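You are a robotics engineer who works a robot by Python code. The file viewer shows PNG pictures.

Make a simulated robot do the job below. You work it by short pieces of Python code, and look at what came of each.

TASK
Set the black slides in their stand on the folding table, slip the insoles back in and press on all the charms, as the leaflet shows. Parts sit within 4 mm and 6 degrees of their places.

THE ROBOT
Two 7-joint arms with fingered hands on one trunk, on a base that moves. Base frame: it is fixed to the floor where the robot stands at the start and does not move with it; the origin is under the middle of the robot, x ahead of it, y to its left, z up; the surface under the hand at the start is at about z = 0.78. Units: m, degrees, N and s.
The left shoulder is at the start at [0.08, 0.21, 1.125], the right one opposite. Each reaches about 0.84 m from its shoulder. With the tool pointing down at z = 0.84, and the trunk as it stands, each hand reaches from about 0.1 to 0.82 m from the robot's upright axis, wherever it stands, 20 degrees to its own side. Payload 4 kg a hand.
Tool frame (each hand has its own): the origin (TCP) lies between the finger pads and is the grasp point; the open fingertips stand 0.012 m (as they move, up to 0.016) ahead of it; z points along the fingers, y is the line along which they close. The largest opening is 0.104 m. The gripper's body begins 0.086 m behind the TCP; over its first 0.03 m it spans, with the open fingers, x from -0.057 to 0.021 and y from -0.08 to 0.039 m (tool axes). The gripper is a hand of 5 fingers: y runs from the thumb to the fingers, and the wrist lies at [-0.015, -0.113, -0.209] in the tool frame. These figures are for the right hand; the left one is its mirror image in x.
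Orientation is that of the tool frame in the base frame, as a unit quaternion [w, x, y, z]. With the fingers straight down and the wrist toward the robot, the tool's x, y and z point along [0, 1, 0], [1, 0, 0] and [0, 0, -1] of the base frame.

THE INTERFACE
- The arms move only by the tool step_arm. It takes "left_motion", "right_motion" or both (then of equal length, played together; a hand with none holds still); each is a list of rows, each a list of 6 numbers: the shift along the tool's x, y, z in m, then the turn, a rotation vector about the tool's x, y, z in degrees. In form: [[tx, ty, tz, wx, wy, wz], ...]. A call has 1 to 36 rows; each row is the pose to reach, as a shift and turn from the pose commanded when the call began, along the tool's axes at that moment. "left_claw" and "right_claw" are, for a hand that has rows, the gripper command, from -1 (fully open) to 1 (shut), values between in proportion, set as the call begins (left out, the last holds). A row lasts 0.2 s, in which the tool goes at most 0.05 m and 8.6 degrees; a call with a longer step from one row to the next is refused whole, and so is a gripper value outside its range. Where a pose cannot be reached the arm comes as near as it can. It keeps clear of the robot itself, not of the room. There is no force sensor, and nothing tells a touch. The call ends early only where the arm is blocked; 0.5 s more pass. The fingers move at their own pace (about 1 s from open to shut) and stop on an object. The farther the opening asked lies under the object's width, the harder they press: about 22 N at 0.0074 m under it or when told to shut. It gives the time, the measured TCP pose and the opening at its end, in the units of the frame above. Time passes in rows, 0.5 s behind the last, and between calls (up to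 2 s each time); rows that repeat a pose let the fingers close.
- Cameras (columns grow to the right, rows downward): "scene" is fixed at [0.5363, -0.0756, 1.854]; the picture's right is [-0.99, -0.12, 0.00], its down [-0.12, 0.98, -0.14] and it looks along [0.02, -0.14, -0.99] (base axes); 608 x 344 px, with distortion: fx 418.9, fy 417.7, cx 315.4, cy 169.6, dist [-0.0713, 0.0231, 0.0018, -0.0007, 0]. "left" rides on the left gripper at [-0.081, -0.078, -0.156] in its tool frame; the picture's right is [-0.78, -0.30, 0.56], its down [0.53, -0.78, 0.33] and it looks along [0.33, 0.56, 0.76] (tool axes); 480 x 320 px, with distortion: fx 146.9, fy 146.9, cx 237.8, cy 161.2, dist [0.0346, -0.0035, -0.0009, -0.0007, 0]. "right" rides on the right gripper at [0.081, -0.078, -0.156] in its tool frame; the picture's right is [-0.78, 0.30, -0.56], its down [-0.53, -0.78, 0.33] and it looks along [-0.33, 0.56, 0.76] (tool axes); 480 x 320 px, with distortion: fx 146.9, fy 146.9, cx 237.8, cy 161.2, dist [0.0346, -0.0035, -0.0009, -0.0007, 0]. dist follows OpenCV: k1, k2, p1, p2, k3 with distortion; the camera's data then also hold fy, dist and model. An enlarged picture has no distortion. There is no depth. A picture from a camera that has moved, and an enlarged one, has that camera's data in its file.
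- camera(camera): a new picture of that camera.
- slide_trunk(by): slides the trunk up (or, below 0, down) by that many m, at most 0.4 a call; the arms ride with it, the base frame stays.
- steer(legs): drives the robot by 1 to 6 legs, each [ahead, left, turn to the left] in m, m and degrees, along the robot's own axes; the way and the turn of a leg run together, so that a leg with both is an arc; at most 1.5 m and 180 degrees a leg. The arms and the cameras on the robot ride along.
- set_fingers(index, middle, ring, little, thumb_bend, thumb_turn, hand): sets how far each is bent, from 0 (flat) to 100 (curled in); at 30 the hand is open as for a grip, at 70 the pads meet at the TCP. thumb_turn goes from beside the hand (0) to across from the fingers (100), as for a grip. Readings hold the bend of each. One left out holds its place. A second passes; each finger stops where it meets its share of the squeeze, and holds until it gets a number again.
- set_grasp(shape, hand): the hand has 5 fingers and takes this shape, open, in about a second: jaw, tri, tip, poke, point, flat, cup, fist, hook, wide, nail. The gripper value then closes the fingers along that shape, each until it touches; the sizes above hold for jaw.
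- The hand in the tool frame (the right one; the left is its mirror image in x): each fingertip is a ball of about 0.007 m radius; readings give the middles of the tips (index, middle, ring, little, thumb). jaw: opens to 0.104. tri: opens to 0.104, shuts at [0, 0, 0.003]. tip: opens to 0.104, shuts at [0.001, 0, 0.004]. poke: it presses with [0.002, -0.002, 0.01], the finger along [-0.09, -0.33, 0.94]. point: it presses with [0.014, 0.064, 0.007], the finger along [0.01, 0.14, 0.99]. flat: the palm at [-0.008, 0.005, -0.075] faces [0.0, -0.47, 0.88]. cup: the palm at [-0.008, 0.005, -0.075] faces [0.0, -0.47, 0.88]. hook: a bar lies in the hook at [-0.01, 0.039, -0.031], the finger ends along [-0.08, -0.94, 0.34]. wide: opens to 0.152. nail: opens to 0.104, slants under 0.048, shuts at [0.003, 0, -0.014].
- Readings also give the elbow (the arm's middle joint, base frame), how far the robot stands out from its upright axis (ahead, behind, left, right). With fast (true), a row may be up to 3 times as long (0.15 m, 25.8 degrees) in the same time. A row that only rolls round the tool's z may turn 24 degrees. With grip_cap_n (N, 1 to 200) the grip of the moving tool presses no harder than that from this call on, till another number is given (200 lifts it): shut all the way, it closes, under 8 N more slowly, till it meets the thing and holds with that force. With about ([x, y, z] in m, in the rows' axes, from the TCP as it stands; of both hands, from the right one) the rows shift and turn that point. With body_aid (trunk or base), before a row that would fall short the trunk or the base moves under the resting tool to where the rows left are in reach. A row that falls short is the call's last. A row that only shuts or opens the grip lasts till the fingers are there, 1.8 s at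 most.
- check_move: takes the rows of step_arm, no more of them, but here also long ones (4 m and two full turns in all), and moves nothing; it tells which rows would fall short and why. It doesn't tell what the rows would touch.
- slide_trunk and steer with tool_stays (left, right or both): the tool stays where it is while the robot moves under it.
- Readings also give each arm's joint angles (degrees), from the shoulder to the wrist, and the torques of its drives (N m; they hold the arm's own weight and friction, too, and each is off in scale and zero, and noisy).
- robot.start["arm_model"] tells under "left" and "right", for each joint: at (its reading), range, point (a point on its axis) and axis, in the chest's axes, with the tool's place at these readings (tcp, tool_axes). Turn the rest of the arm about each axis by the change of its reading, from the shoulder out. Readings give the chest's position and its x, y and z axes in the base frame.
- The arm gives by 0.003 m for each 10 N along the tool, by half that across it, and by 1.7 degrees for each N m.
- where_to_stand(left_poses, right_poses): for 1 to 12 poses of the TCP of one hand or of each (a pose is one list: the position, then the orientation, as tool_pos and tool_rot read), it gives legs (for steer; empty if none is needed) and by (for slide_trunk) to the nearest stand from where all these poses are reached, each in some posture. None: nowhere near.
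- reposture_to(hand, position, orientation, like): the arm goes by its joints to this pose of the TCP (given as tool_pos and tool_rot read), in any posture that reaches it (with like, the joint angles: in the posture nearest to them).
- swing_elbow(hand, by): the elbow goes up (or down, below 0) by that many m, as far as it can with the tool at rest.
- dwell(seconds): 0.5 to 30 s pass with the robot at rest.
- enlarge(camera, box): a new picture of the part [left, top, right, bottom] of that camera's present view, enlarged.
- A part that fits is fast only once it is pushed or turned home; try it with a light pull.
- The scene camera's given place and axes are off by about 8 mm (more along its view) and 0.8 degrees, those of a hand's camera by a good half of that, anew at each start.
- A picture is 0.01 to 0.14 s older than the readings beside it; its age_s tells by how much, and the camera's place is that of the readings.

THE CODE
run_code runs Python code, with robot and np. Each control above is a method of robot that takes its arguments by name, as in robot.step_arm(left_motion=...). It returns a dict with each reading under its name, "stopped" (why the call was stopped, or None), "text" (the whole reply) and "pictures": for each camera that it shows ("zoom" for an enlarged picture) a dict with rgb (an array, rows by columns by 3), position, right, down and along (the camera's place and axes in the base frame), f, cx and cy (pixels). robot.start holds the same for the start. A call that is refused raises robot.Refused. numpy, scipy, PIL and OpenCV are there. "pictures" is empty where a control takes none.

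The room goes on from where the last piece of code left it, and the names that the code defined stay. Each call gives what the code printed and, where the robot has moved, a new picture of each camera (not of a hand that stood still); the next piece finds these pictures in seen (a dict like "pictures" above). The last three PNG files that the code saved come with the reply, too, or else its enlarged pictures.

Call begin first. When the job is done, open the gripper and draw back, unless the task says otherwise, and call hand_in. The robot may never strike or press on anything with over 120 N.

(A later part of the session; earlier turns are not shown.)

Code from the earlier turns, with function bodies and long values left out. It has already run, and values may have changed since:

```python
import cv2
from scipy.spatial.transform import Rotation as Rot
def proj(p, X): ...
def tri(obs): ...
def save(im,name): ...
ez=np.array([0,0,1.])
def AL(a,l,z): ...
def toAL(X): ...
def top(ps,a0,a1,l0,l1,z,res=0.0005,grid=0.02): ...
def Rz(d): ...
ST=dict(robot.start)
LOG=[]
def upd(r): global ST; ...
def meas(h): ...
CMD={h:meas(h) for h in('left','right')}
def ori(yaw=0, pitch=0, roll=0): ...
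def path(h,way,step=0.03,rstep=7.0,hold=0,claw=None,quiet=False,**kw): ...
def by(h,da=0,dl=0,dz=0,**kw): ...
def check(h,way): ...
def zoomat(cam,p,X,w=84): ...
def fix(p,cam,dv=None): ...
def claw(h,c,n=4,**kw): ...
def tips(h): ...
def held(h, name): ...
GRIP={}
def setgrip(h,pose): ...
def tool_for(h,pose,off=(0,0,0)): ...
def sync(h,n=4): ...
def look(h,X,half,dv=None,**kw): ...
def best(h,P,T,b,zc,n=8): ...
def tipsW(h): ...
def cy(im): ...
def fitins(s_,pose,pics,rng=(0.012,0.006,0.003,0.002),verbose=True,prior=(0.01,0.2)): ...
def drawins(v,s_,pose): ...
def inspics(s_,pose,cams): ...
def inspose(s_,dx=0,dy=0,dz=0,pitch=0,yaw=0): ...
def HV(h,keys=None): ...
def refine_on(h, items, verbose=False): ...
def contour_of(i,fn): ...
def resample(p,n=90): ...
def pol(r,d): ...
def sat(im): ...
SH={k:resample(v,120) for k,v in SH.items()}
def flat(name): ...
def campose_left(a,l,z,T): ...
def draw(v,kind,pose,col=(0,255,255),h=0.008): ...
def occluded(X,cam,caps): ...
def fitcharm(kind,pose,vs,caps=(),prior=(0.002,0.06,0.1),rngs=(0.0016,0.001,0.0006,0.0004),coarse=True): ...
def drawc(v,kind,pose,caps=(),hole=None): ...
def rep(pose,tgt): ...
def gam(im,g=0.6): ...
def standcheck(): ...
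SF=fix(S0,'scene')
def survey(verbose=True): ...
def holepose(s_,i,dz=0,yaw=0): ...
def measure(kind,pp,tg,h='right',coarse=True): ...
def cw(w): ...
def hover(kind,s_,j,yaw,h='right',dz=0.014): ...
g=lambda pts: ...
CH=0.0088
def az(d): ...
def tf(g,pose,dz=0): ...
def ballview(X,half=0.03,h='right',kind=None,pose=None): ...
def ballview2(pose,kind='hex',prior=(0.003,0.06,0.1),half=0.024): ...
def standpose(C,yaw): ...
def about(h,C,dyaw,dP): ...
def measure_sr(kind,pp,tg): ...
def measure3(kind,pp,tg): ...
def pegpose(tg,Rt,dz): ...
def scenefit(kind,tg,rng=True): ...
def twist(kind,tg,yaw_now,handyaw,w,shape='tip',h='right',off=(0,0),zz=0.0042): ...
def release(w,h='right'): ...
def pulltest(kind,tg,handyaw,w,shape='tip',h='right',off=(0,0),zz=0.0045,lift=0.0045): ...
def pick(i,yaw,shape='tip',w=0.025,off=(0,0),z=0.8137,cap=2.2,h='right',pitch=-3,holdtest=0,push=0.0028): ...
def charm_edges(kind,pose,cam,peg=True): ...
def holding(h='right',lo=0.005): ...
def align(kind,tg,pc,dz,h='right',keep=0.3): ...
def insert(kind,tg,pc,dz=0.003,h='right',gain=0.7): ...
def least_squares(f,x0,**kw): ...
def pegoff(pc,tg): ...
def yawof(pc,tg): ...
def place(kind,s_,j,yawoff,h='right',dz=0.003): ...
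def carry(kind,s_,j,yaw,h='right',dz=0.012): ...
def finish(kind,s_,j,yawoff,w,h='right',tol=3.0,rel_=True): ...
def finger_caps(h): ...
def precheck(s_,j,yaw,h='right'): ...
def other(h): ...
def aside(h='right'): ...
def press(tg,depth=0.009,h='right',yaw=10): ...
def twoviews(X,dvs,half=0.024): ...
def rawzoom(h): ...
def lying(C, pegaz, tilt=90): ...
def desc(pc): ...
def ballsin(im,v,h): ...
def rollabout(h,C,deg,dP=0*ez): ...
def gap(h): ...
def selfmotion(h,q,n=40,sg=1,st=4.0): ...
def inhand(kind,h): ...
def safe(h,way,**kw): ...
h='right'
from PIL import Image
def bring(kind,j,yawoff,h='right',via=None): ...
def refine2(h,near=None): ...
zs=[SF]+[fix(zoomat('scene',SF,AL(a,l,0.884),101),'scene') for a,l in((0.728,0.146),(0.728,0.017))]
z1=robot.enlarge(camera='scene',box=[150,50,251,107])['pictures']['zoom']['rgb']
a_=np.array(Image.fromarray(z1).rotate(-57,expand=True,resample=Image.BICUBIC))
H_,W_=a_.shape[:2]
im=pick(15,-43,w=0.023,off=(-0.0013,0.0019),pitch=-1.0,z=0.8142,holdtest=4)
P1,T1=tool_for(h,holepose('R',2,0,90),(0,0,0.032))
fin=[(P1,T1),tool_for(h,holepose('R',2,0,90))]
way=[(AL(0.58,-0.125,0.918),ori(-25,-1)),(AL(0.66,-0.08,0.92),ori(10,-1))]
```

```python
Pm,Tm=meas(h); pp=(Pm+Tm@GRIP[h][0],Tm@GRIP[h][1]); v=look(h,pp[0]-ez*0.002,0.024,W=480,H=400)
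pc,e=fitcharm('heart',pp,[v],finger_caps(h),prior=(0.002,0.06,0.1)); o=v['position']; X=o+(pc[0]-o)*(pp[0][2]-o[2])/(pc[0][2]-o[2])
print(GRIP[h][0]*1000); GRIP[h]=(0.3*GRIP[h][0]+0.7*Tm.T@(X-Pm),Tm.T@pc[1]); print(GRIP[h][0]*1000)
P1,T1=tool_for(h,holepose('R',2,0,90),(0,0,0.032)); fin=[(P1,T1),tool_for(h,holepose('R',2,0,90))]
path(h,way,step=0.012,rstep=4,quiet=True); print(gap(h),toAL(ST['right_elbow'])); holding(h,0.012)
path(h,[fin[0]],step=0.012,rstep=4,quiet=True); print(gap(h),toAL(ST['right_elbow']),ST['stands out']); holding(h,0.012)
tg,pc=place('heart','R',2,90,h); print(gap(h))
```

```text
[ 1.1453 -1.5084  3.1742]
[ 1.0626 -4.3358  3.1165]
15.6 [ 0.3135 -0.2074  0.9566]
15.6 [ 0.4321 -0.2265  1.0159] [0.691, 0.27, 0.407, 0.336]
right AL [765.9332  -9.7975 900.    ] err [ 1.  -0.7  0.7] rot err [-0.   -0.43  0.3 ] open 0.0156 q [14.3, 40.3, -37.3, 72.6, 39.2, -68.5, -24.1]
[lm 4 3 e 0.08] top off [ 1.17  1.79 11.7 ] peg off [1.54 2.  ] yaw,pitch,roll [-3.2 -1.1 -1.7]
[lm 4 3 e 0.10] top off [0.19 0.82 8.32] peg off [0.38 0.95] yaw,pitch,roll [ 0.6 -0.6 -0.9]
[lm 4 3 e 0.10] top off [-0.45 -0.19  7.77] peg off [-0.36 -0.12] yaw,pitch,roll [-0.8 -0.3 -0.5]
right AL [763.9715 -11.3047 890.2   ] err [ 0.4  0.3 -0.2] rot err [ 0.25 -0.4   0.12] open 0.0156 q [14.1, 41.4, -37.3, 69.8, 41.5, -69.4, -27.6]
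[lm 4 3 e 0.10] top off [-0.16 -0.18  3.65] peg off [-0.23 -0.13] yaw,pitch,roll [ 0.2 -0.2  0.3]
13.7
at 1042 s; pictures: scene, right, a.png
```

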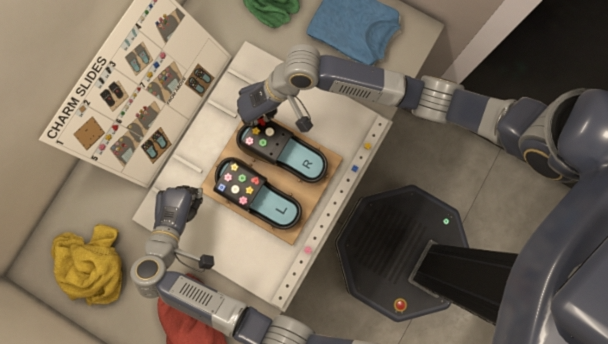

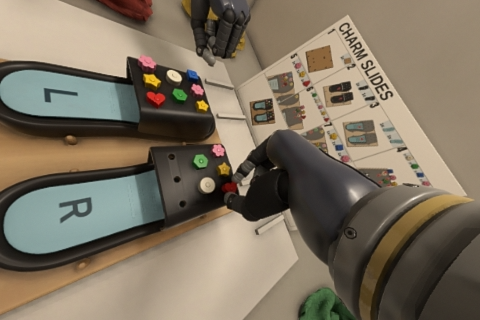

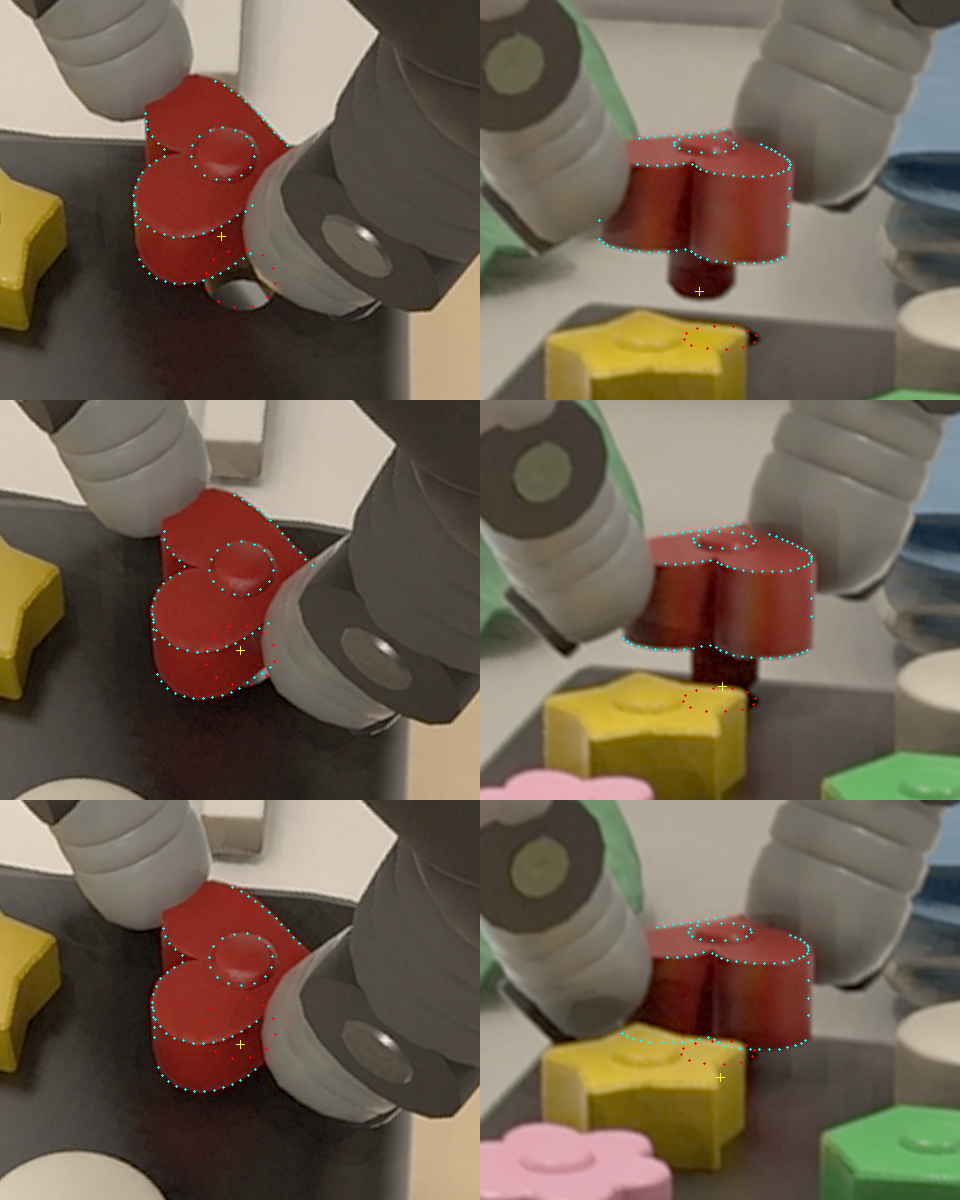

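```python
by(h,dz=-0.0015,step=0.0008,quiet=True)
im=finish('heart','R',2,90,0.023,'right'); print(im.shape); save(im,'a.png')
```

```text
open 0.0227 [lm 4 3 e 0.09] top off [-0.2  -0.13  0.27] peg off [-0.21 -0.1 ] yaw,pitch,roll [ 0.1 -0.1  0. ]
[lm 4 4 e 0.09] top off [-0.11 -0.02  0.32] peg off [-0.15 -0.01] yaw,pitch,roll [ 0.5 -0.1  0.2]
scene: heart off [-0.23 -0.29] yaw -0.1 e 0.09
sync right [1.1268 0.2986 0.9525] [-0.1547 -0.112   0.1978]
right AL [761.0927 -13.2107 895.1   ] err [0.2 0.7 9.6] rot err [ 0.06 -0.88 -0.05] open 0.0 q [11.6, 27.8, -40.3, 85.2, 0.9, -61.4, 22.9]
survey L [697.8 145.3] -0.02 seen 1 miss [] shift [0.03 0.01]
survey R [701.   16.4] 0.36 seen 3 miss ['iR'] shift [0.2  0.07]
scene: heart off [0.12 0.06] yaw -0.0 e 0.09
PRESSED R 2 heart
(400, 1600, 3)
at 1061 s; pictures: scene, right, a.png
```

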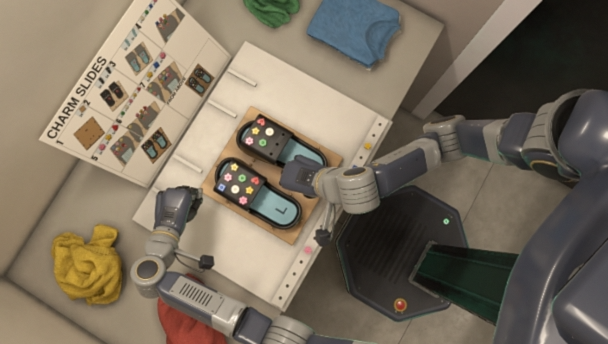

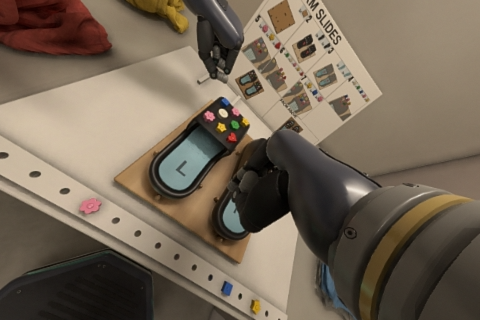

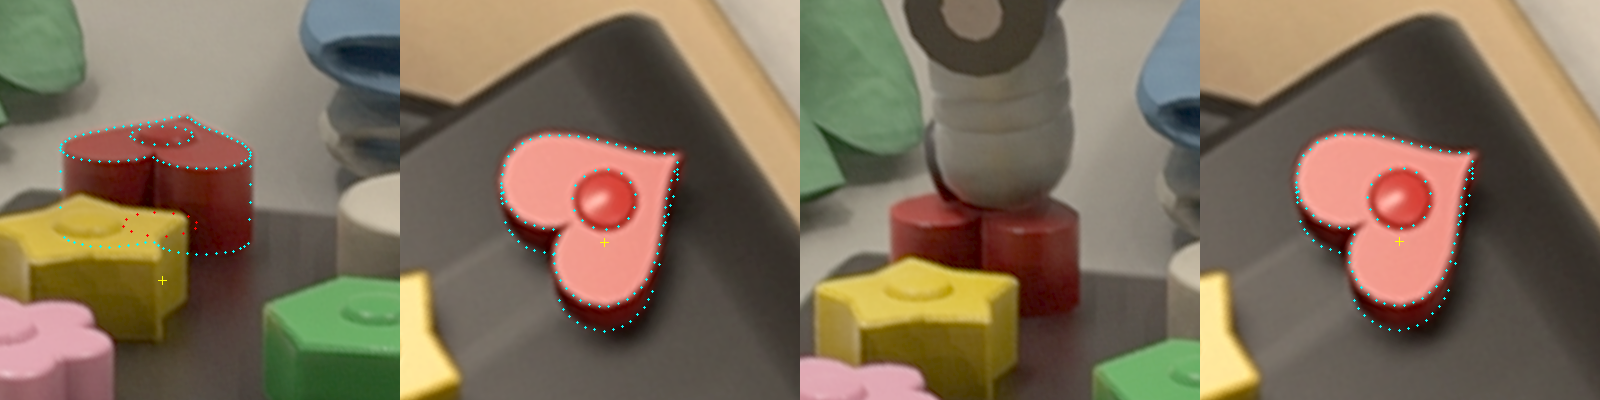

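```python
safe(h,[(AL(0.55,-0.10,0.92),ori(-10,-1))],quiet=True)
im=pick(13,-18,shape='tri',w=0.018,off=(0,-0.0016),pitch=-1.0); print(gap(h),tipsW(h)[[0,1,4]],toAL(ST['right_elbow']))
save(im,'a.png')
P1,T1=tool_for(h,holepose('R',5,0,90),(0,0,0.032)); fin=[(P1,T1),tool_for(h,holepose('R',5,0,90))]
way=[(AL(0.52,-0.107,0.85),CMD[h][1]),(AL(0.56,-0.09,0.918),ori(5,-1)),(AL(0.64,-0.02,0.92),ori(45,-1))]
print(check(h,way+fin)[:300])
```

```text
right elbow [ 0.1912 -0.1578  0.9532] [0.691, 0.27, 0.407, 0.29]
sync right [-0.2154  0.5232 -0.8333] [-0.0446 -0.1943 -0.0738]
pick corr [0.63 1.42 0.  ] e 0.1 open 0.0174 [ 0.0961 -0.1345  0.9946]
right AL [ 509.1839 -106.7143  814.7   ] err [ 0.2 -0.8  1. ] rot err [ 0.12 -0.27  0.11] open 0.0174 q [15.1, -29.3, -28.8, 117.5, -33.3, -58.0, 33.3]
closed 0.0133 [[9.1, 13.5, 4.2], [-8.8, 13.1, 4.4], [0.3, -12.5, 2.8]]
right AL [ 507.9279 -105.0795  813.4   ] err [-1.   0.8  2.5] rot err [ 0.13 -0.43 -0.14] open 0.0134 q [15.1, -29.2, -28.6, 117.3, -33.3, -57.5, 33.4]
in hand 0.0133 e 0.08 top off [ 0.66 -0.55 -0.81] peg off [1.15 0.26] yaw,pitch,roll [ 1.1 -2.2  3.6]
11.5 [[ 523.6235 -102.8148  810.8912]
 [ 517.6819 -119.0833  811.9027]
 [ 496.8334 -102.7854  812.3576]] [ 0.0919 -0.1355  0.9928]
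every row is in reach
right fingertips at the last pose, as now bent (base frame): [[0.66, -0.224, 0.883], [0.674, -0.235, 0.883], [0.673, -0.261, 0.946], [0.68, -0.269, 0.952], [0.65, -0.249, 0.883]]
at 1073 s; pictures: scene, right, a.png
```

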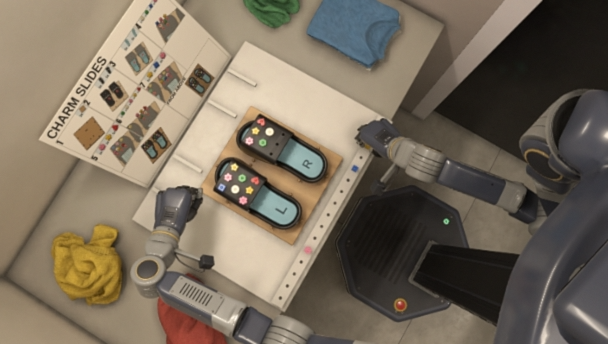

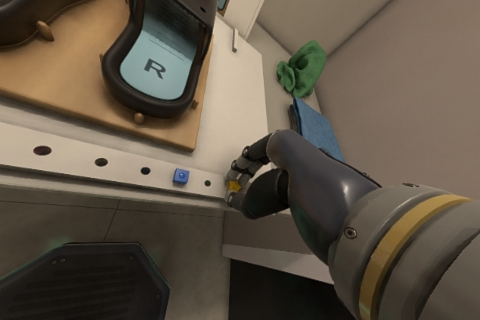

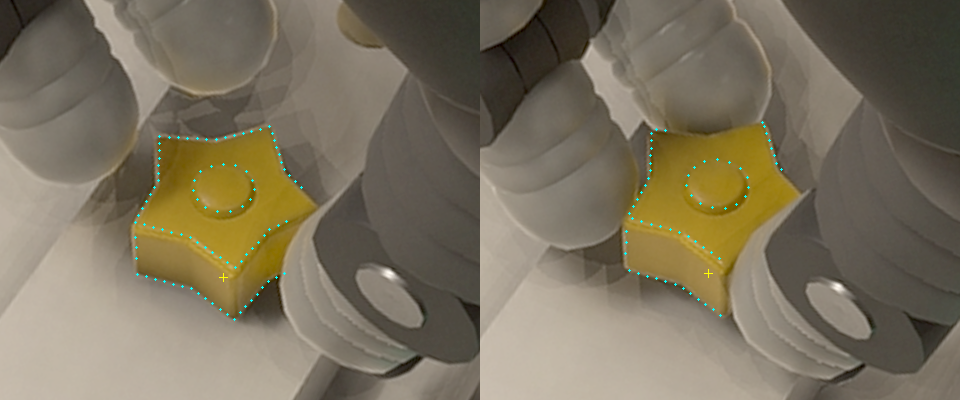

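```python
by(h,dz=0.009,step=0.002,quiet=True); print(gap(h)); holding(h,0.009)
path(h,way,step=0.012,rstep=4,quiet=True); print(gap(h)); holding(h,0.009)
path(h,[fin[0]],step=0.012,rstep=4,quiet=True); print(gap(h),toAL(ST['right_elbow']),ST['stands out'])
tg=holepose('R',5,0,90)
path(h,[tool_for(h,tg,(0,0,0.013))],step=0.006,hold=1)
pc,im=measure3('star',held(h,'c'),tg); save(im,'a.png')
```

```text
11.5
11.5
8.6 [ 0.4284 -0.2003  1.0084] [0.691, 0.27, 0.407, 0.306]
right AL [699.5639  43.7817 902.1   ] err [0.1 0.5 2.3] rot err [-0.01 -0.22  0.03] open 0.0 q [6.9, 38.3, -31.3, 74.5, 47.1, -80.5, -45.6]
Traceback (most recent call last):
  File "code168", line 6, in <module>
    pc,im=measure3('star',held(h,'c'),tg); save(im,'a.png')
          ~~~~~~~~^^^^^^^^^^^^^^^^^^^^^^^
  File "code83", line 6, in measure3
    pc,e=fitcharm(kind,pp,vs,caps,prior=(0.003,0.08,0.1)); print('[lm',rr['left'][1],rr['right'][1],'e %.2f]'%e,end=' '); rep(pc,tg)
         ~~~~~~~~^^^^^^^^^^^^^^^^^^^^^^^^^^^^^^^^^^^^^^^^
  File "code62", line 47, in fitcharm
    sc+=np.minimum(resp(g,uv[:,None,:]+sh[None],n2),0.035).mean(0)
                   ~~~~^^^^^^^^^^^^^^^^^^^^^^^^^^^^
  File "code62", line 34, in resp
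    qq=q.astype(np.float32); gx=cv2.remap(g[0],qq[...,0],qq[...,1],cv2.INTER_LINEAR); gy=cv2.remap(g[1],qq[...,0],qq[...,1],cv2.INTER_LINEAR)
                                ~~~~~~~~~^^^^^^^^^^^^^^^^^^^^^^^^^^^^^^^^^^^^^^^^^^^
cv2.error: OpenCV(4.12.0) /io/opencv/modules/imgproc/src/imgwarp.cpp:1703: error: (-215:Assertion failed) !_map1.empty() in function 'remap'
at 1089 s; pictures: scene, right, 3521_zoom.png, 3523_zoom.png, 3525_zoom.png
```

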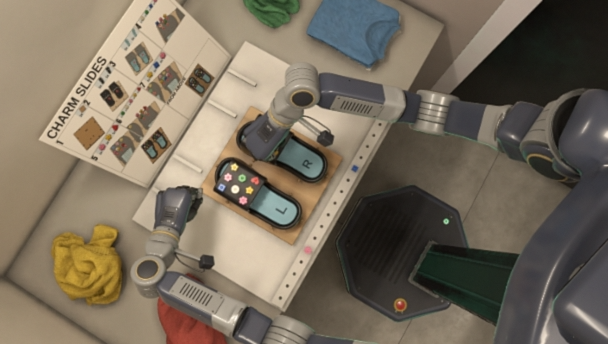

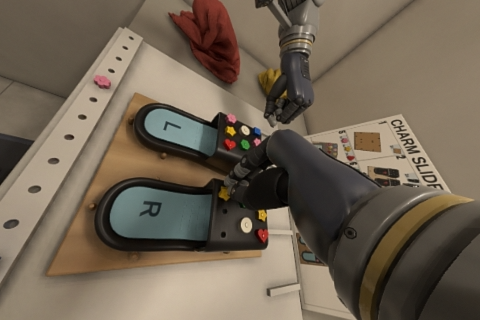

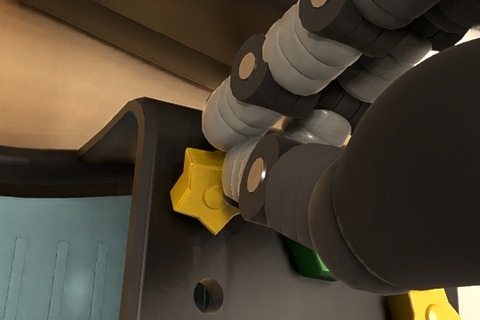

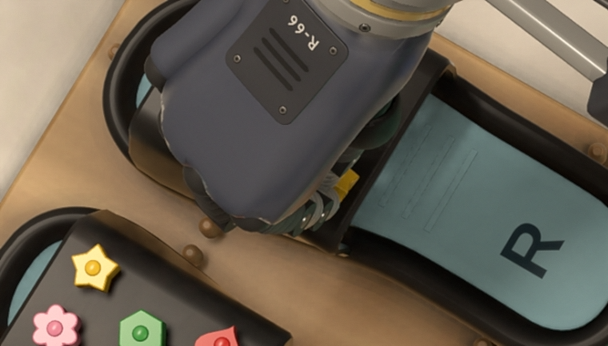

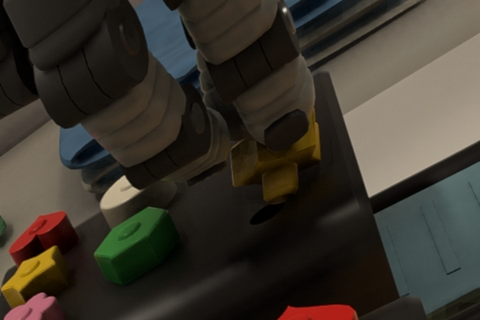

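```python
print(tips(h)*1000,ST['right_bend'],tipsW(h))
X=tg[0]+ez*0.008
rr={c:refine2(c,tg[0]) for c in('left','right')}; print({c:rr[c][1] for c in rr})
vs=[look('right',X,0.028,rr['right'][0],W=560,H=480),look('scene',X,0.028,W=560,H=480),look('left',X,0.028,rr['left'][0],W=560,H=480)]
def hole_on(v,im,tg):
    for u,w in proj(v,tg[0]-ez*0.0085+np.c_[pol(0.0037,np.arange(0,360,30.)),np.zeros(12)]): cv2.circle(im,(int(round(u)),int(round(w))),1,(255,0,0),-1)
    return im
save(np.hstack([gam(hole_on(v,v['rgb'].copy(),tg),g) for v,g in zip(vs,(0.5,0.7,0.5))]),'a.png')
```

```text
[[  9.1   4.1   5.2]
 [ -9.1   3.7   3.6]
 [-25.2  -6.2 -59.2]
 [-36.9  -8.  -63.7]
 [ -0.1  -5.7   3.3]] [69.0, 71.0, 97.0, 98.0, 70.0, 100.0] [[692.1784  50.5283 896.9427]
 [709.3894  44.6134 898.6032]
 [721.1641  29.2711 961.2692]
 [731.7298  23.941  965.7789]
 [697.9653  38.3739 898.6955]]
{'left': 106, 'right': 3}
at 1097 s; pictures: a.png
```

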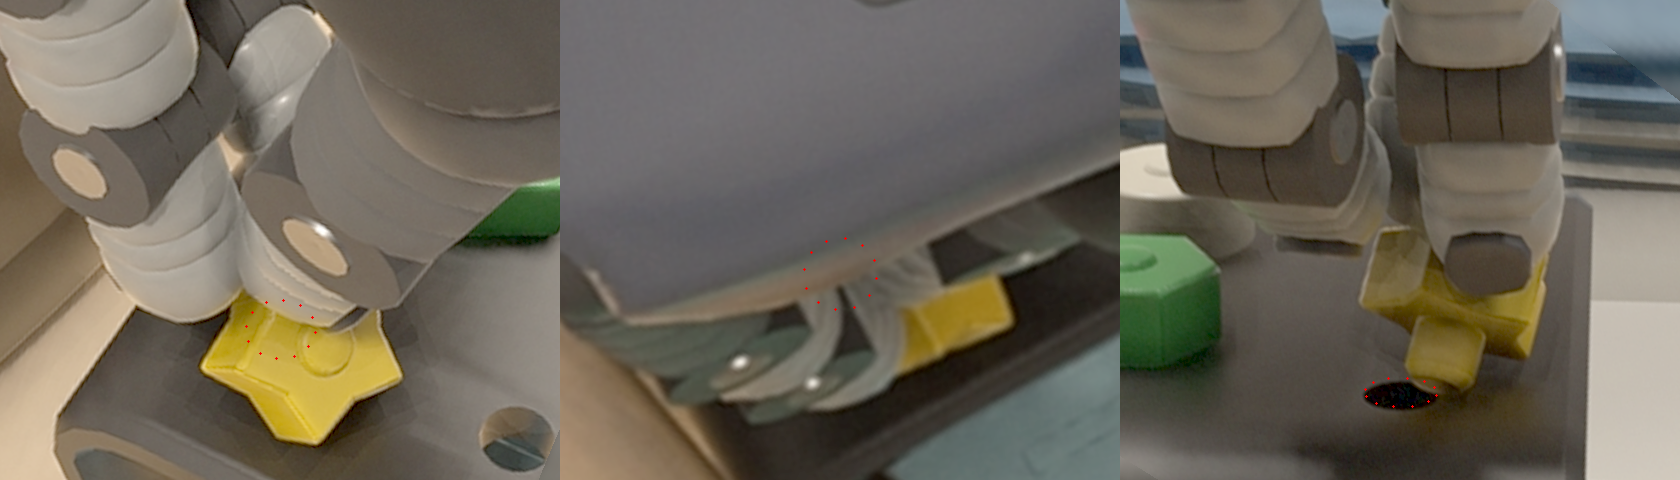

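```python
by(h,dz=0.012,step=0.002,quiet=True); by(h,dz=0.02,step=0.008,quiet=True)
safe(h,[(CMD[h][0]+AL(0.0,-0.045,0.005),CMD[h][1])],quiet=True)
survey(); tg=holepose('R',5,0,90); X=tg[0]+AL(-0.004,-0.005,0)
rr={c:refine2(c,tg[0]) for c in('left','right')}; print({c:rr[c][1] for c in rr})
vs=[look('right',X,0.028,rr['right'][0],W=560,H=480),look('scene',X,0.028,W=560,H=480),look('left',X,0.028,rr['left'][0],W=560,H=480)]
save(np.hstack([gam(hole_on(v,v['rgb'].copy(),tg),g) for v,g in zip(vs,(0.5,0.7,0.5))]),'a.png')
```

```text
right elbow [ 0.4228 -0.2156  1.0062] [0.691, 0.27, 0.407, 0.319]
survey L [697.8 145.4] -0.02 seen 1 miss [] shift [-0.03  0.08]
survey R [701.   16.5] 0.36 seen 1 miss [('R', 5), ('R', 6), ('R', 7)] shift [-0.06  0.1 ]
{'left': 106, 'right': 3}
at 1109 s; pictures: scene, right, a.png
```

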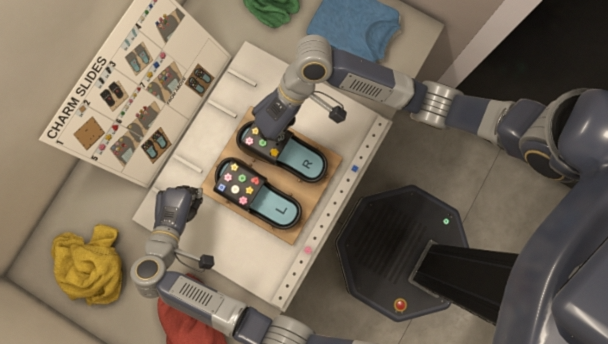

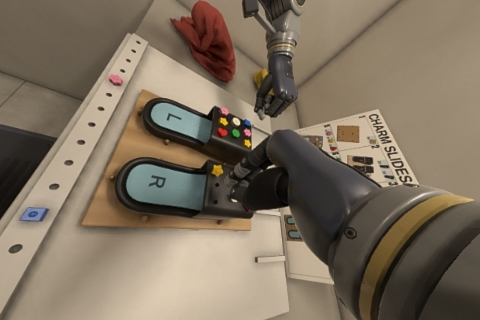

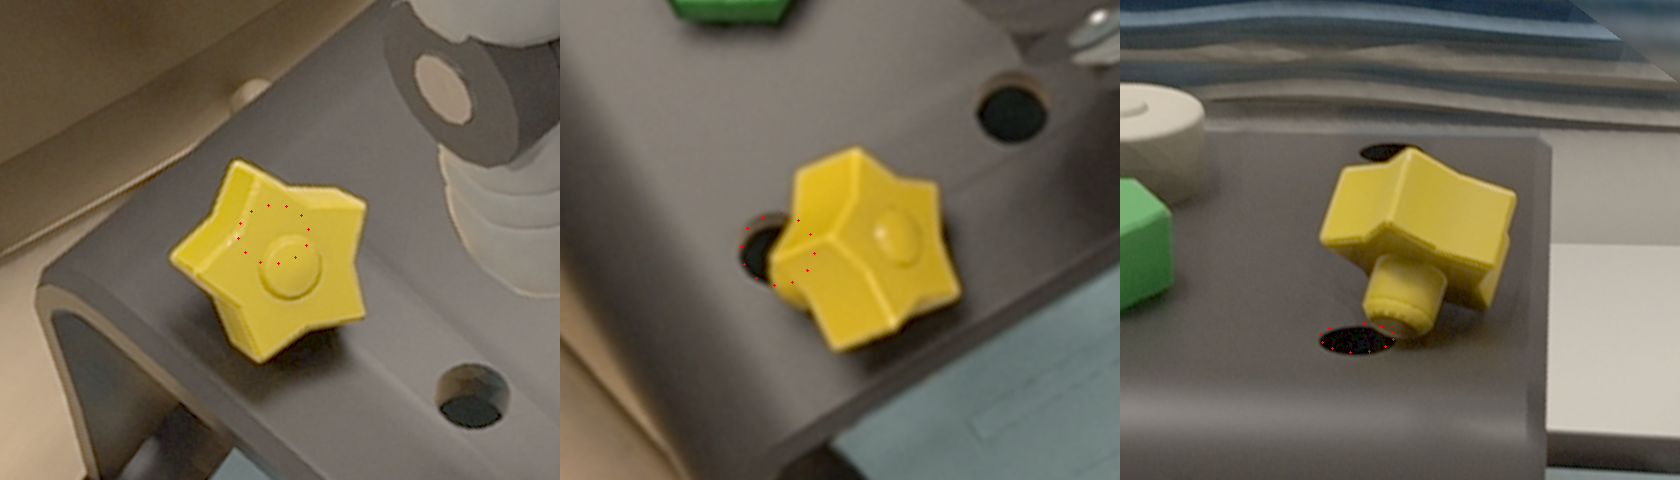

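```python
p=SH['star']; rad=np.linalg.norm(p,axis=1); ang=np.degrees(np.arctan2(p[:,1],p[:,0])); print(rad.max(),rad.min(),ang[np.argmax(rad)])
def tilted(C,pegaz,tilt,spin=0):
    # star: a point (at -18 deg in its own frame) is the highest one
    zc=-az(pegaz)*np.sin(np.radians(tilt))+ez*np.cos(np.radians(tilt)); up=az(pegaz)*np.cos(np.radians(tilt))+ez*np.sin(np.radians(tilt))
    R=np.array([up,np.cross(zc,up),zc]).T@Rz(18+spin); return C+zc*CH/2,R
# triangulate the dome
D=tri([(vs[0],290,266),(vs[1],897-560,237)]) if False else None
def tri2(obs):
    A_=np.zeros((3,3)); b_=np.zeros(3)
    for v,u,w in obs:
        d=v['along']+v['right']*(u-v['cx'])/v['f']+v['down']*(w-v['cy'])/v['f']; d/=np.linalg.norm(d); M=np.eye(3)-np.outer(d,d); A_+=M; b_+=M@v['position']
    return np.linalg.solve(A_,b_)
D=tri2([(vs[0],290,266),(vs[1],897-560,237)]); print('dome',toAL(D)*1000)
print('top point',toAL(tri2([(vs[0],255,172),(vs[1],832-560,230),(vs[2],1412-1120,150)]))*1000)
bestf=None
for pa in (55,65,75,85):
    zc=-az(pa)*np.sin(np.radians(48))+ez*np.cos(np.radians(48)); p0=tilted(D-zc*(CH/2+0.0007),pa,48)
    pc,e=fitcharm('star',p0,vs[:2],(),prior=(0.002,0.15,0.15)); pc,e=fitcharm('star',pc,vs[:2],(),prior=(0.002,0.15,0.15))
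    print(pa,round(e,3),end=' '); desc(pc)
    if bestf is None or e<bestf[0]: bestf=(e,pc)
ps=bestf[1]; print('top point dir',toAL(ps[1]@Rz(-18)@[1,0,0]))
save(np.hstack([gam(drawc(v,'star',ps),g) for v,g in zip(vs,(0.5,0.7,0.5))]),'a.png')
```

```text
0.0098 0.006799999999999999 -90.0
dome [693.5396  34.8649 887.8885]
top point [695.8427  41.3275 894.5422]
55 0.096 centre [694.6  38.  884.6] peg az 69.4 tilt 45.1 y az,el [173.  -13.3]
65 0.088 centre [694.7  38.  884.6] peg az 70.5 tilt 44.9 y az,el [173.5 -12.6]
75 0.095 centre [694.7  38.  884.6] peg az 69.7 tilt 45.1 y az,el [173.1 -13.1]
85 0.094 centre [694.7  38.  884.6] peg az 69.7 tilt 45.1 y az,el [173.1 -13.1]
top point dir [0.2349 0.6682 0.7059]
at 1109 s; pictures: a.png
```

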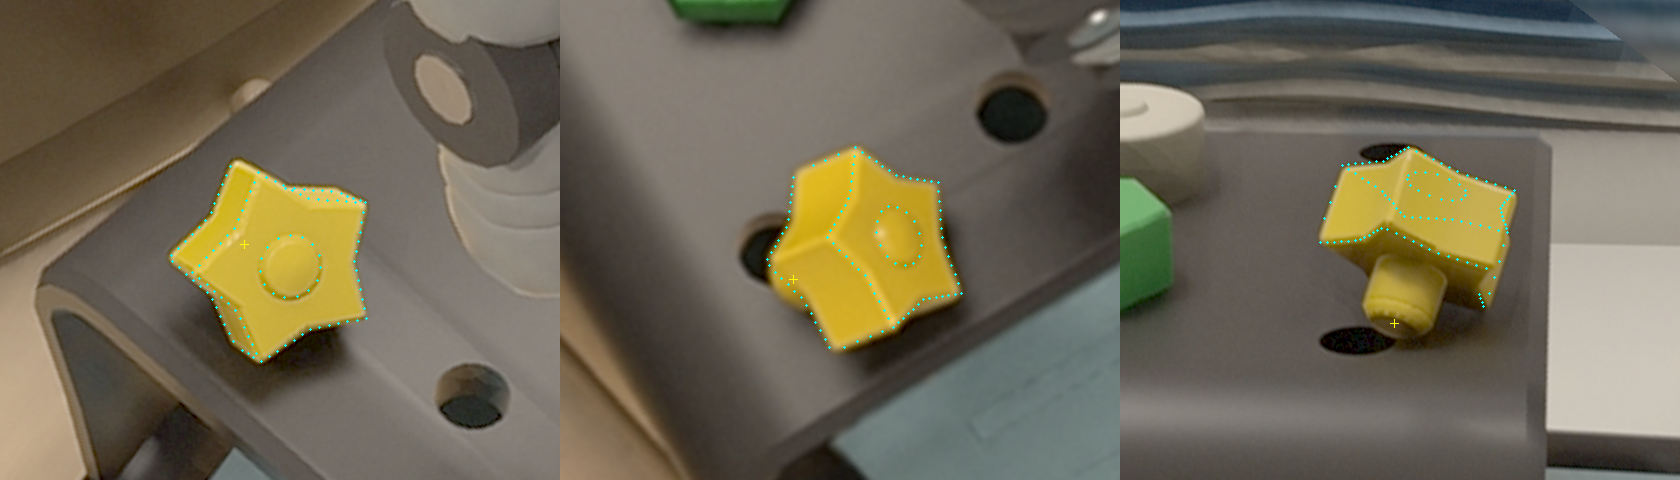

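```python
PA=70.5; Cs=ps[0]-ps[1][:,2]*CH/2; up=ps[1]@Rz(-18)@[1,0,0]
Gp=Cs-up*0.003+ps[1][:,2]*0.0012; print(toAL(Gp)*1000)
T=ori(PA-90,-1.5,25); bm=np.array([0,-0.0013,0.0035]); P=Gp-T@bm
upd(robot.set_grasp(shape='tip',hand=h)); claw(h,cw(0.0225),n=5)
way=[(P+ez*0.05,T),(P+ez*0.025,T)]
way2=[(P,T),(P+ez*0.008,T),(P+ez*0.008+T[:,0]*0.0,ori(PA-90,-1.5,-20))]
t=check(h,way+way2); print(t[:200])
if t.startswith('every'):
    LOG.clear(); path(h,way,step=0.02,rstep=6,quiet=True); path(h,[(P+ez*0.019,T)],step=0.004,hold=1,quiet=True); path(h,[(P+ez*0.015,T)],step=0.004,hold=1,quiet=True); sync(h,3)
    path(h,[(P+ez*0.012,T)],step=0.003,hold=1); print(tips(h)[[0,4]]*1000,tipsW(h)[[0,4]],ST['stands out'])
    def three(X,kind,pose,fit=True,half=0.028,prior=(0.002,0.1,0.1),use=(0,2)):
        rr={c:refine2(c,tg[0]) for c in('left','right')}; caps=finger_caps(h)
        vs=[look('right',X,half,rr['right'][0],W=560,H=480),look('scene',X,half,W=560,H=480),look('left',X,half,rr['left'][0],W=560,H=480)]
        pc,e=fitcharm(kind,pose,[vs[i] for i in use],caps,prior=prior) if fit else (pose,0)
        Pm,Tm=meas(h); dv=rr['right'][0]; o=vs[0]['position']-dv[:3]
        B=[o+dv[:3]+Rot.from_rotvec(dv[3:]).as_matrix()@(Pm+Tm@t-o) for t in tips(h)[[0,4]]]
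        print('lm',rr['left'][1],rr['right'][1],'e %.2f'%e,'balls',np.round([toAL(b)*1000 for b in B],1).tolist(),'in charm',np.round([(pc[1]@Rz(-18)).T@(b-pc[0])*1000 for b in B],1).tolist())
        ims=[]
        for v,g in zip(vs,(0.5,0.7,0.5)):
            im=hole_on(v,drawc(v,kind,pc,caps),tg)
            for b in B:
                u,w=proj(v,b); cv2.circle(im,(int(u),int(w)),int(0.007*v['f']/np.linalg.norm(b-v['position'])),(255,0,0),1)
            ims.append(gam(im,g))
        return pc,np.hstack(ims),B
    pc,im,B=three(Cs+ez*0.004,'star',ps,fit=False); save(im,'a.png')
```

```text
[693.6724  35.1811 883.3527]
every row is in reach
right fingertips at the last pose, as now bent (base frame): [[0.662, -0.26, 0.891], [0.651, -0.237, 0.942], [0.64, -0.244, 0.955], [0.634, -0.249, 0.965], [0.635, -0.234, 0.891]
sync right [-0.0709 -0.3767 -0.2244] [-0.1026  0.259   0.2028]
right AL [694.3528  33.4466 897.7   ] err [ 0.   0.1 -0.9] rot err [ 0.52 -0.02 -0.26] open 0.0205 q [-6.6, 14.9, -23.0, 97.2, -10.4, -68.7, 59.5]
[[  0.6  18.    3.4]
 [  0.7 -19.1   3.2]] [[712.027   29.2234 895.311 ]
 [677.1205  41.7766 894.6669]] [0.691, 0.27, 0.407, 0.281]
lm 106 104 e 0.00 balls [[712.1, 29.9, 894.3], [677.2, 42.5, 893.7]] in charm [[5.6, -19.1, 3.7], [5.3, 18.0, 3.1]]
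at 1120 s; pictures: scene, right, a.png
```

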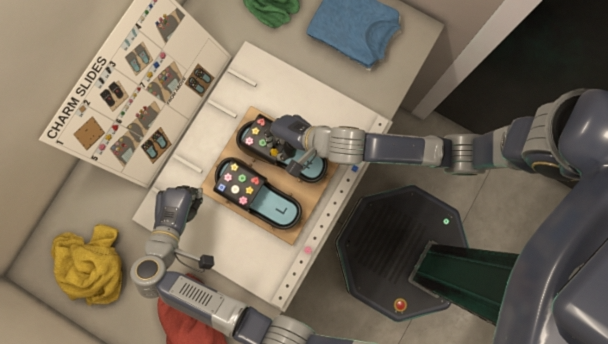

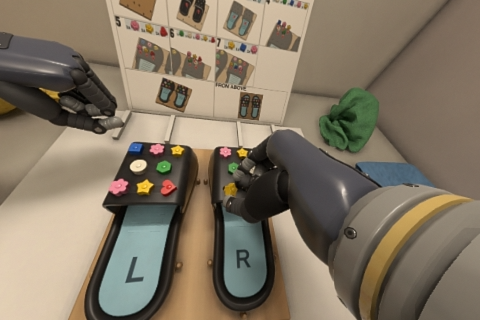

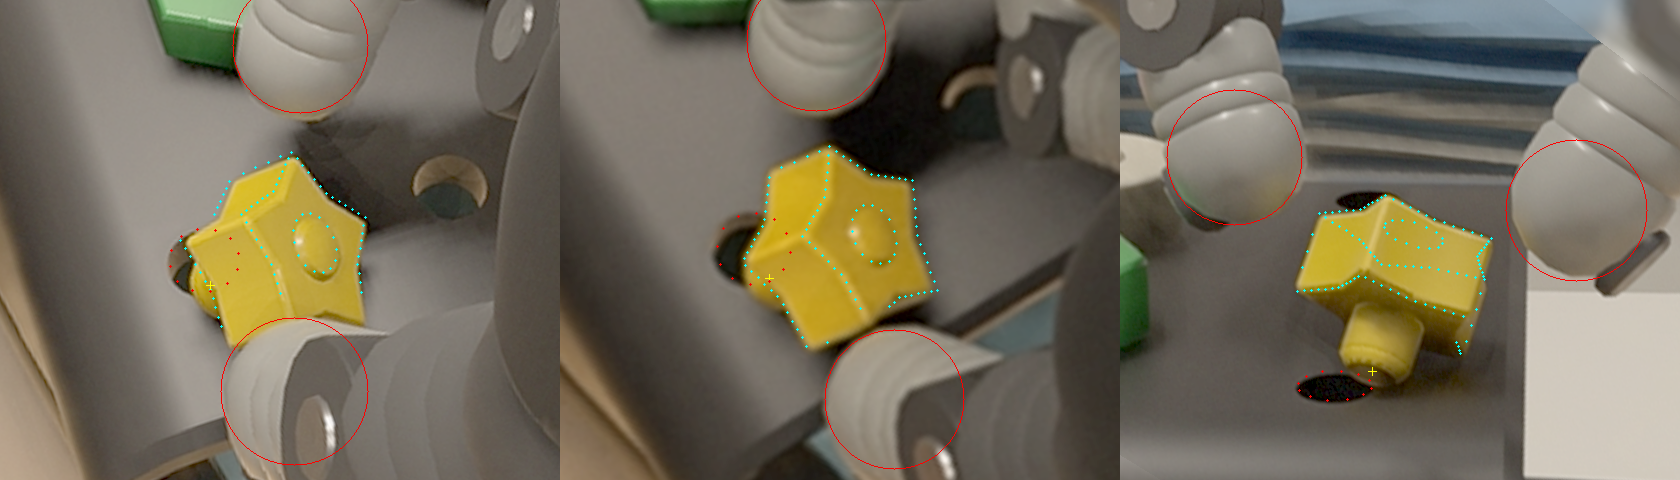

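```python
Pc,Tc=CMD[h]; P1=Pc+AL(-0.0005,-0.001,0)
path(h,[(P1-ez*0.002,Tc),(P1-ez*0.0106,Tc)],step=0.002,hold=1)
pc,im,B=three(Cs,'star',ps,use=(0,1)); desc(pc); save(im,'a.png')
```

```text
right AL [694.6997  32.3979 887.7   ] err [ 0.9  0.  -0.3] rot err [ 0.52 -0.02 -0.26] open 0.0205 q [-6.4, 13.9, -22.9, 96.2, -10.8, -66.7, 59.5]
lm 106 105 e 0.08 balls [[711.8, 28.7, 884.9], [676.9, 41.3, 884.3]] in charm [[-0.8, -19.2, -1.2], [-1.3, 17.9, -1.9]]
centre [694.7  37.9 883.5] peg az 71.0 tilt 49.4 y az,el [172.6 -13.2]
at 1121 s; pictures: scene, right, a.png
```

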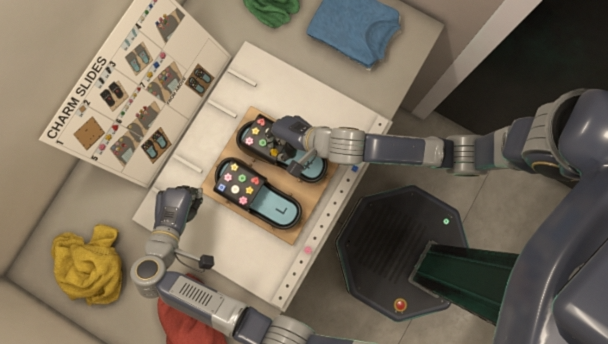

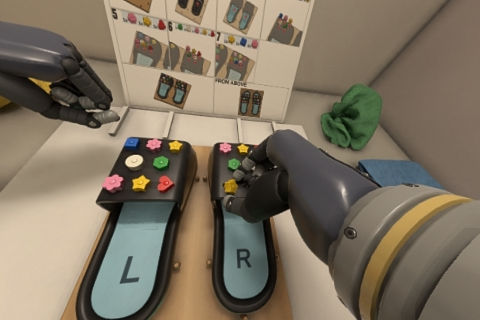

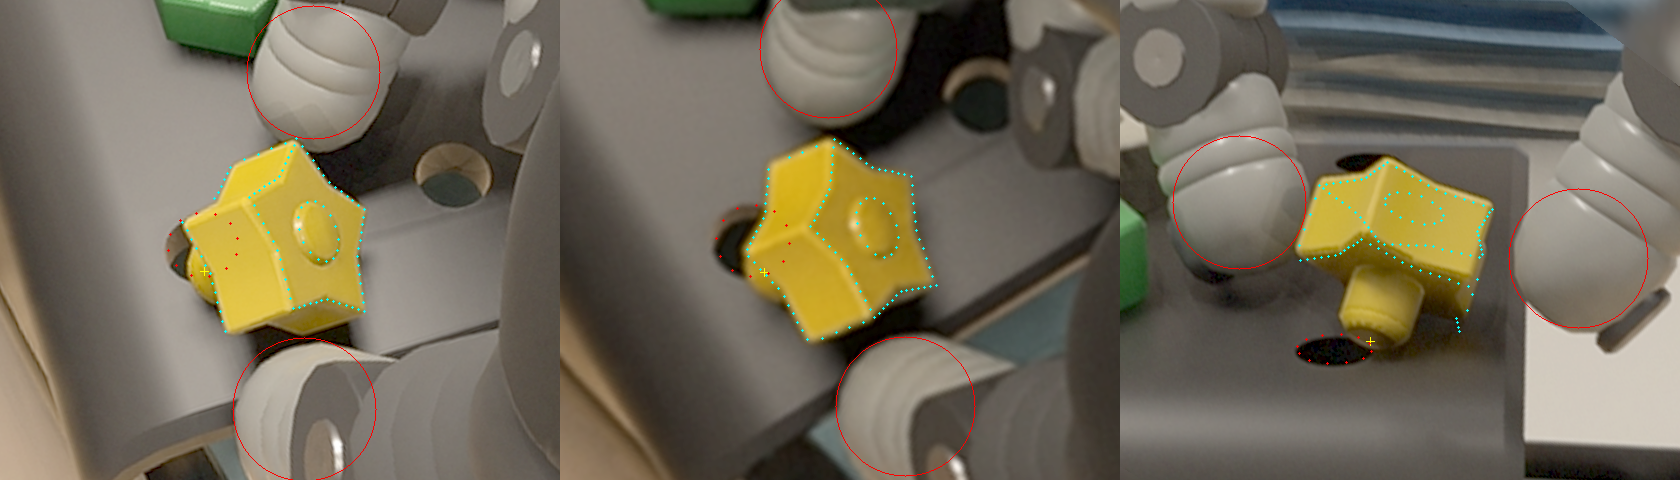

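```python
by(h,dl=0.0007,dz=-0.0008,step=0.001,hold=1,quiet=True)
claw(h,1,n=9,grip_cap_n=2.2); print(gap(h),ST['right_opening'])
pc,im,B=three(Cs,'star',ps,use=(0,1,2),prior=(0.002,0.15,0.15)); desc(pc); save(im,'a.png')
```

```text
15.5 0.0135
lm 106 105 e 0.11 balls [[708.4, 28.6, 881.8], [680.6, 38.5, 880.7]] in charm [[-5.4, -15.0, -2.2], [-6.5, 14.4, -4.4]]
centre [695.9  38.2 884.9] peg az 74.3 tilt 47.5 y az,el [174.5 -10.9]
at 1125 s; pictures: scene, right, a.png
```

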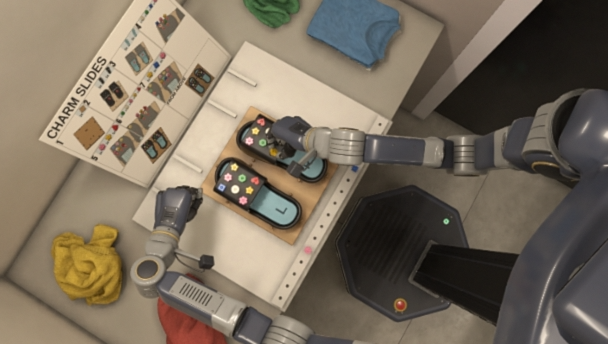

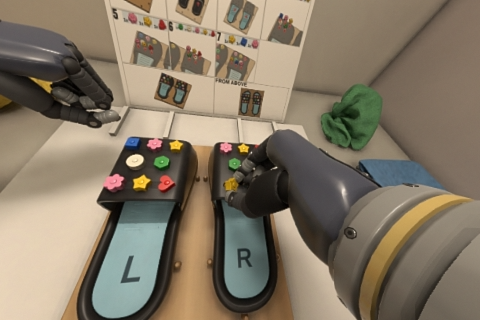

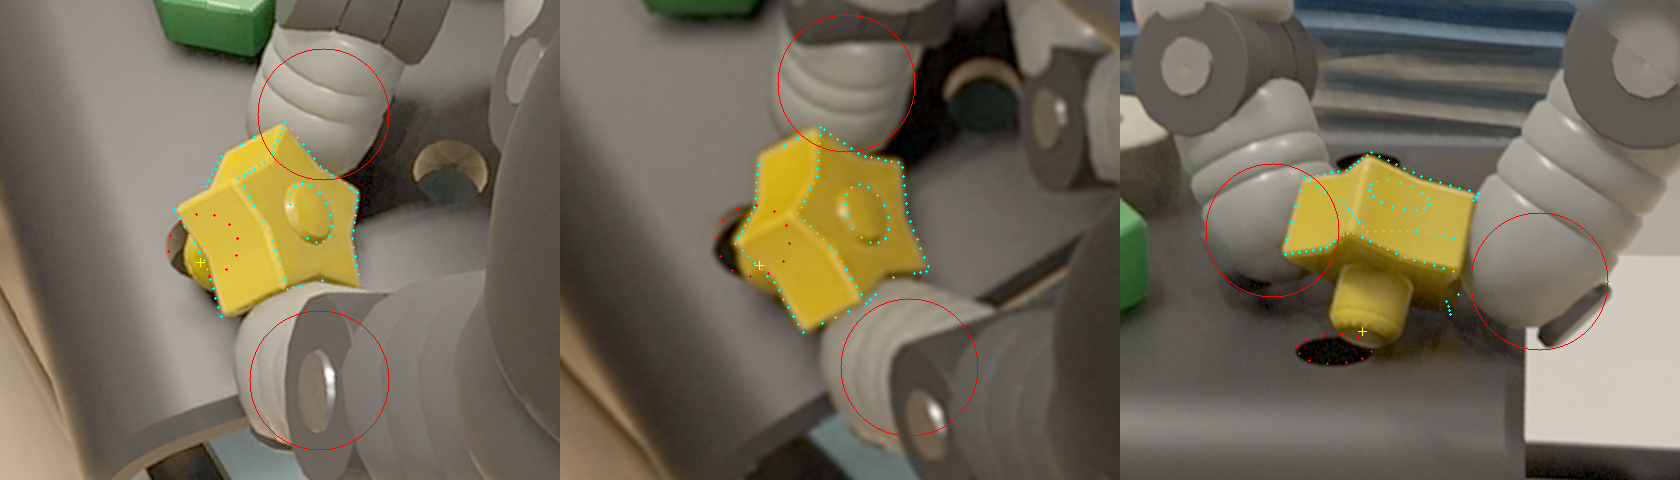

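```python
setgrip(h,pc)
by(h,dz=0.006,step=0.0015,hold=1,quiet=True); print(gap(h))
pp=held(h,'c'); pc,im1,B=three(pp[0]-pp[1][:,2]*CH/2,'star',pp,use=(0,1,2),prior=(0.002,0.15,0.15)); Cn=desc(pc); setgrip(h,pc)
save(im1,'a.png')
tg=holepose('R',5,0,90); P1,T1=tool_for(h,tg,(0,0,0.011)); print(toAL(P1),[np.round(toAL(T1[:,k]),2) for k in range(3)], np.degrees(Rot.from_matrix(T1@CMD[h][1].T).magnitude()))
print(check(h,[(P1,T1),tool_for(h,tg)])[:100])
```

```text
15.5
lm 106 105 e 0.10 balls [[708.7, 29.8, 890.7], [680.9, 39.7, 889.5]] in charm [[-1.9, -14.3, -0.5], [-3.0, 15.2, -2.4]]
centre [696.4  38.3 889.9] peg az 73.3 tilt 47.9 y az,el [173.9 -11.6]
[0.6996 0.0434 0.897 ] [array([ 0.27,  0.88, -0.39]), array([ 0.96, -0.28,  0.05]), array([-0.06, -0.39, -0.92])] 47.94364119292386
every row is in reach
right fingertips at the last pose, as now bent (base frame): [[0.669, -0.25, 0
at 1126 s; pictures: scene, right, a.png
```

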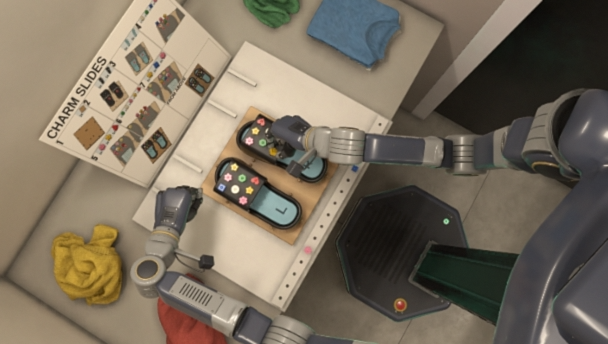

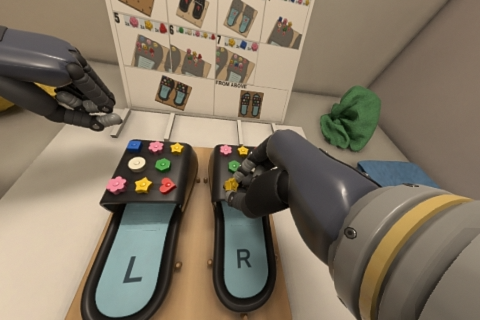

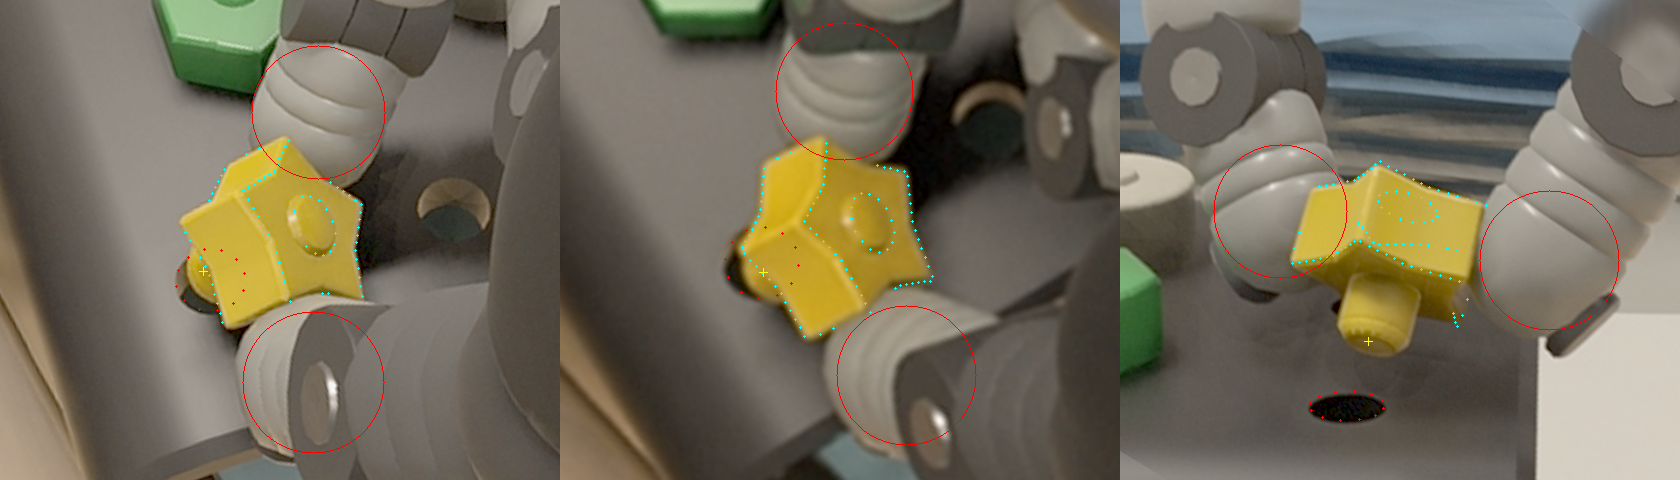

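```python
path(h,[(P1,T1)],rstep=4,hold=1); print(gap(h),ST['stands out']); holding(h,0.010)
pp=held(h,'c'); pc,im1,B=three(pp[0]-pp[1][:,2]*CH/2,'star',pp,use=(0,2),prior=(0.002,0.1,0.1)); rep(pc,tg); setgrip(h,pc)
save(im1,'a.png')
```

```text
right AL [700.1939  43.8375 896.9   ] err [ 0.6  0.5 -0.1] rot err [ 0.24 -0.04 -0.08] open 0.0141 q [-23.4, 42.9, -34.2, 64.1, -23.4, -101.8, 54.0]
15.3 [0.691, 0.27, 0.408, 0.293]
lm 105 104 e 0.11 balls [[713.9, 37.2, 895.1], [686.0, 46.0, 893.6]] in charm [[-5.1, -14.6, -0.6], [-4.7, 14.7, -1.9]]
top off [ 0.59  1.82 11.41] peg off [0.55 1.38] yaw,pitch,roll [0.8 2.1 0.3]
at 1129 s; pictures: scene, right, a.png
```

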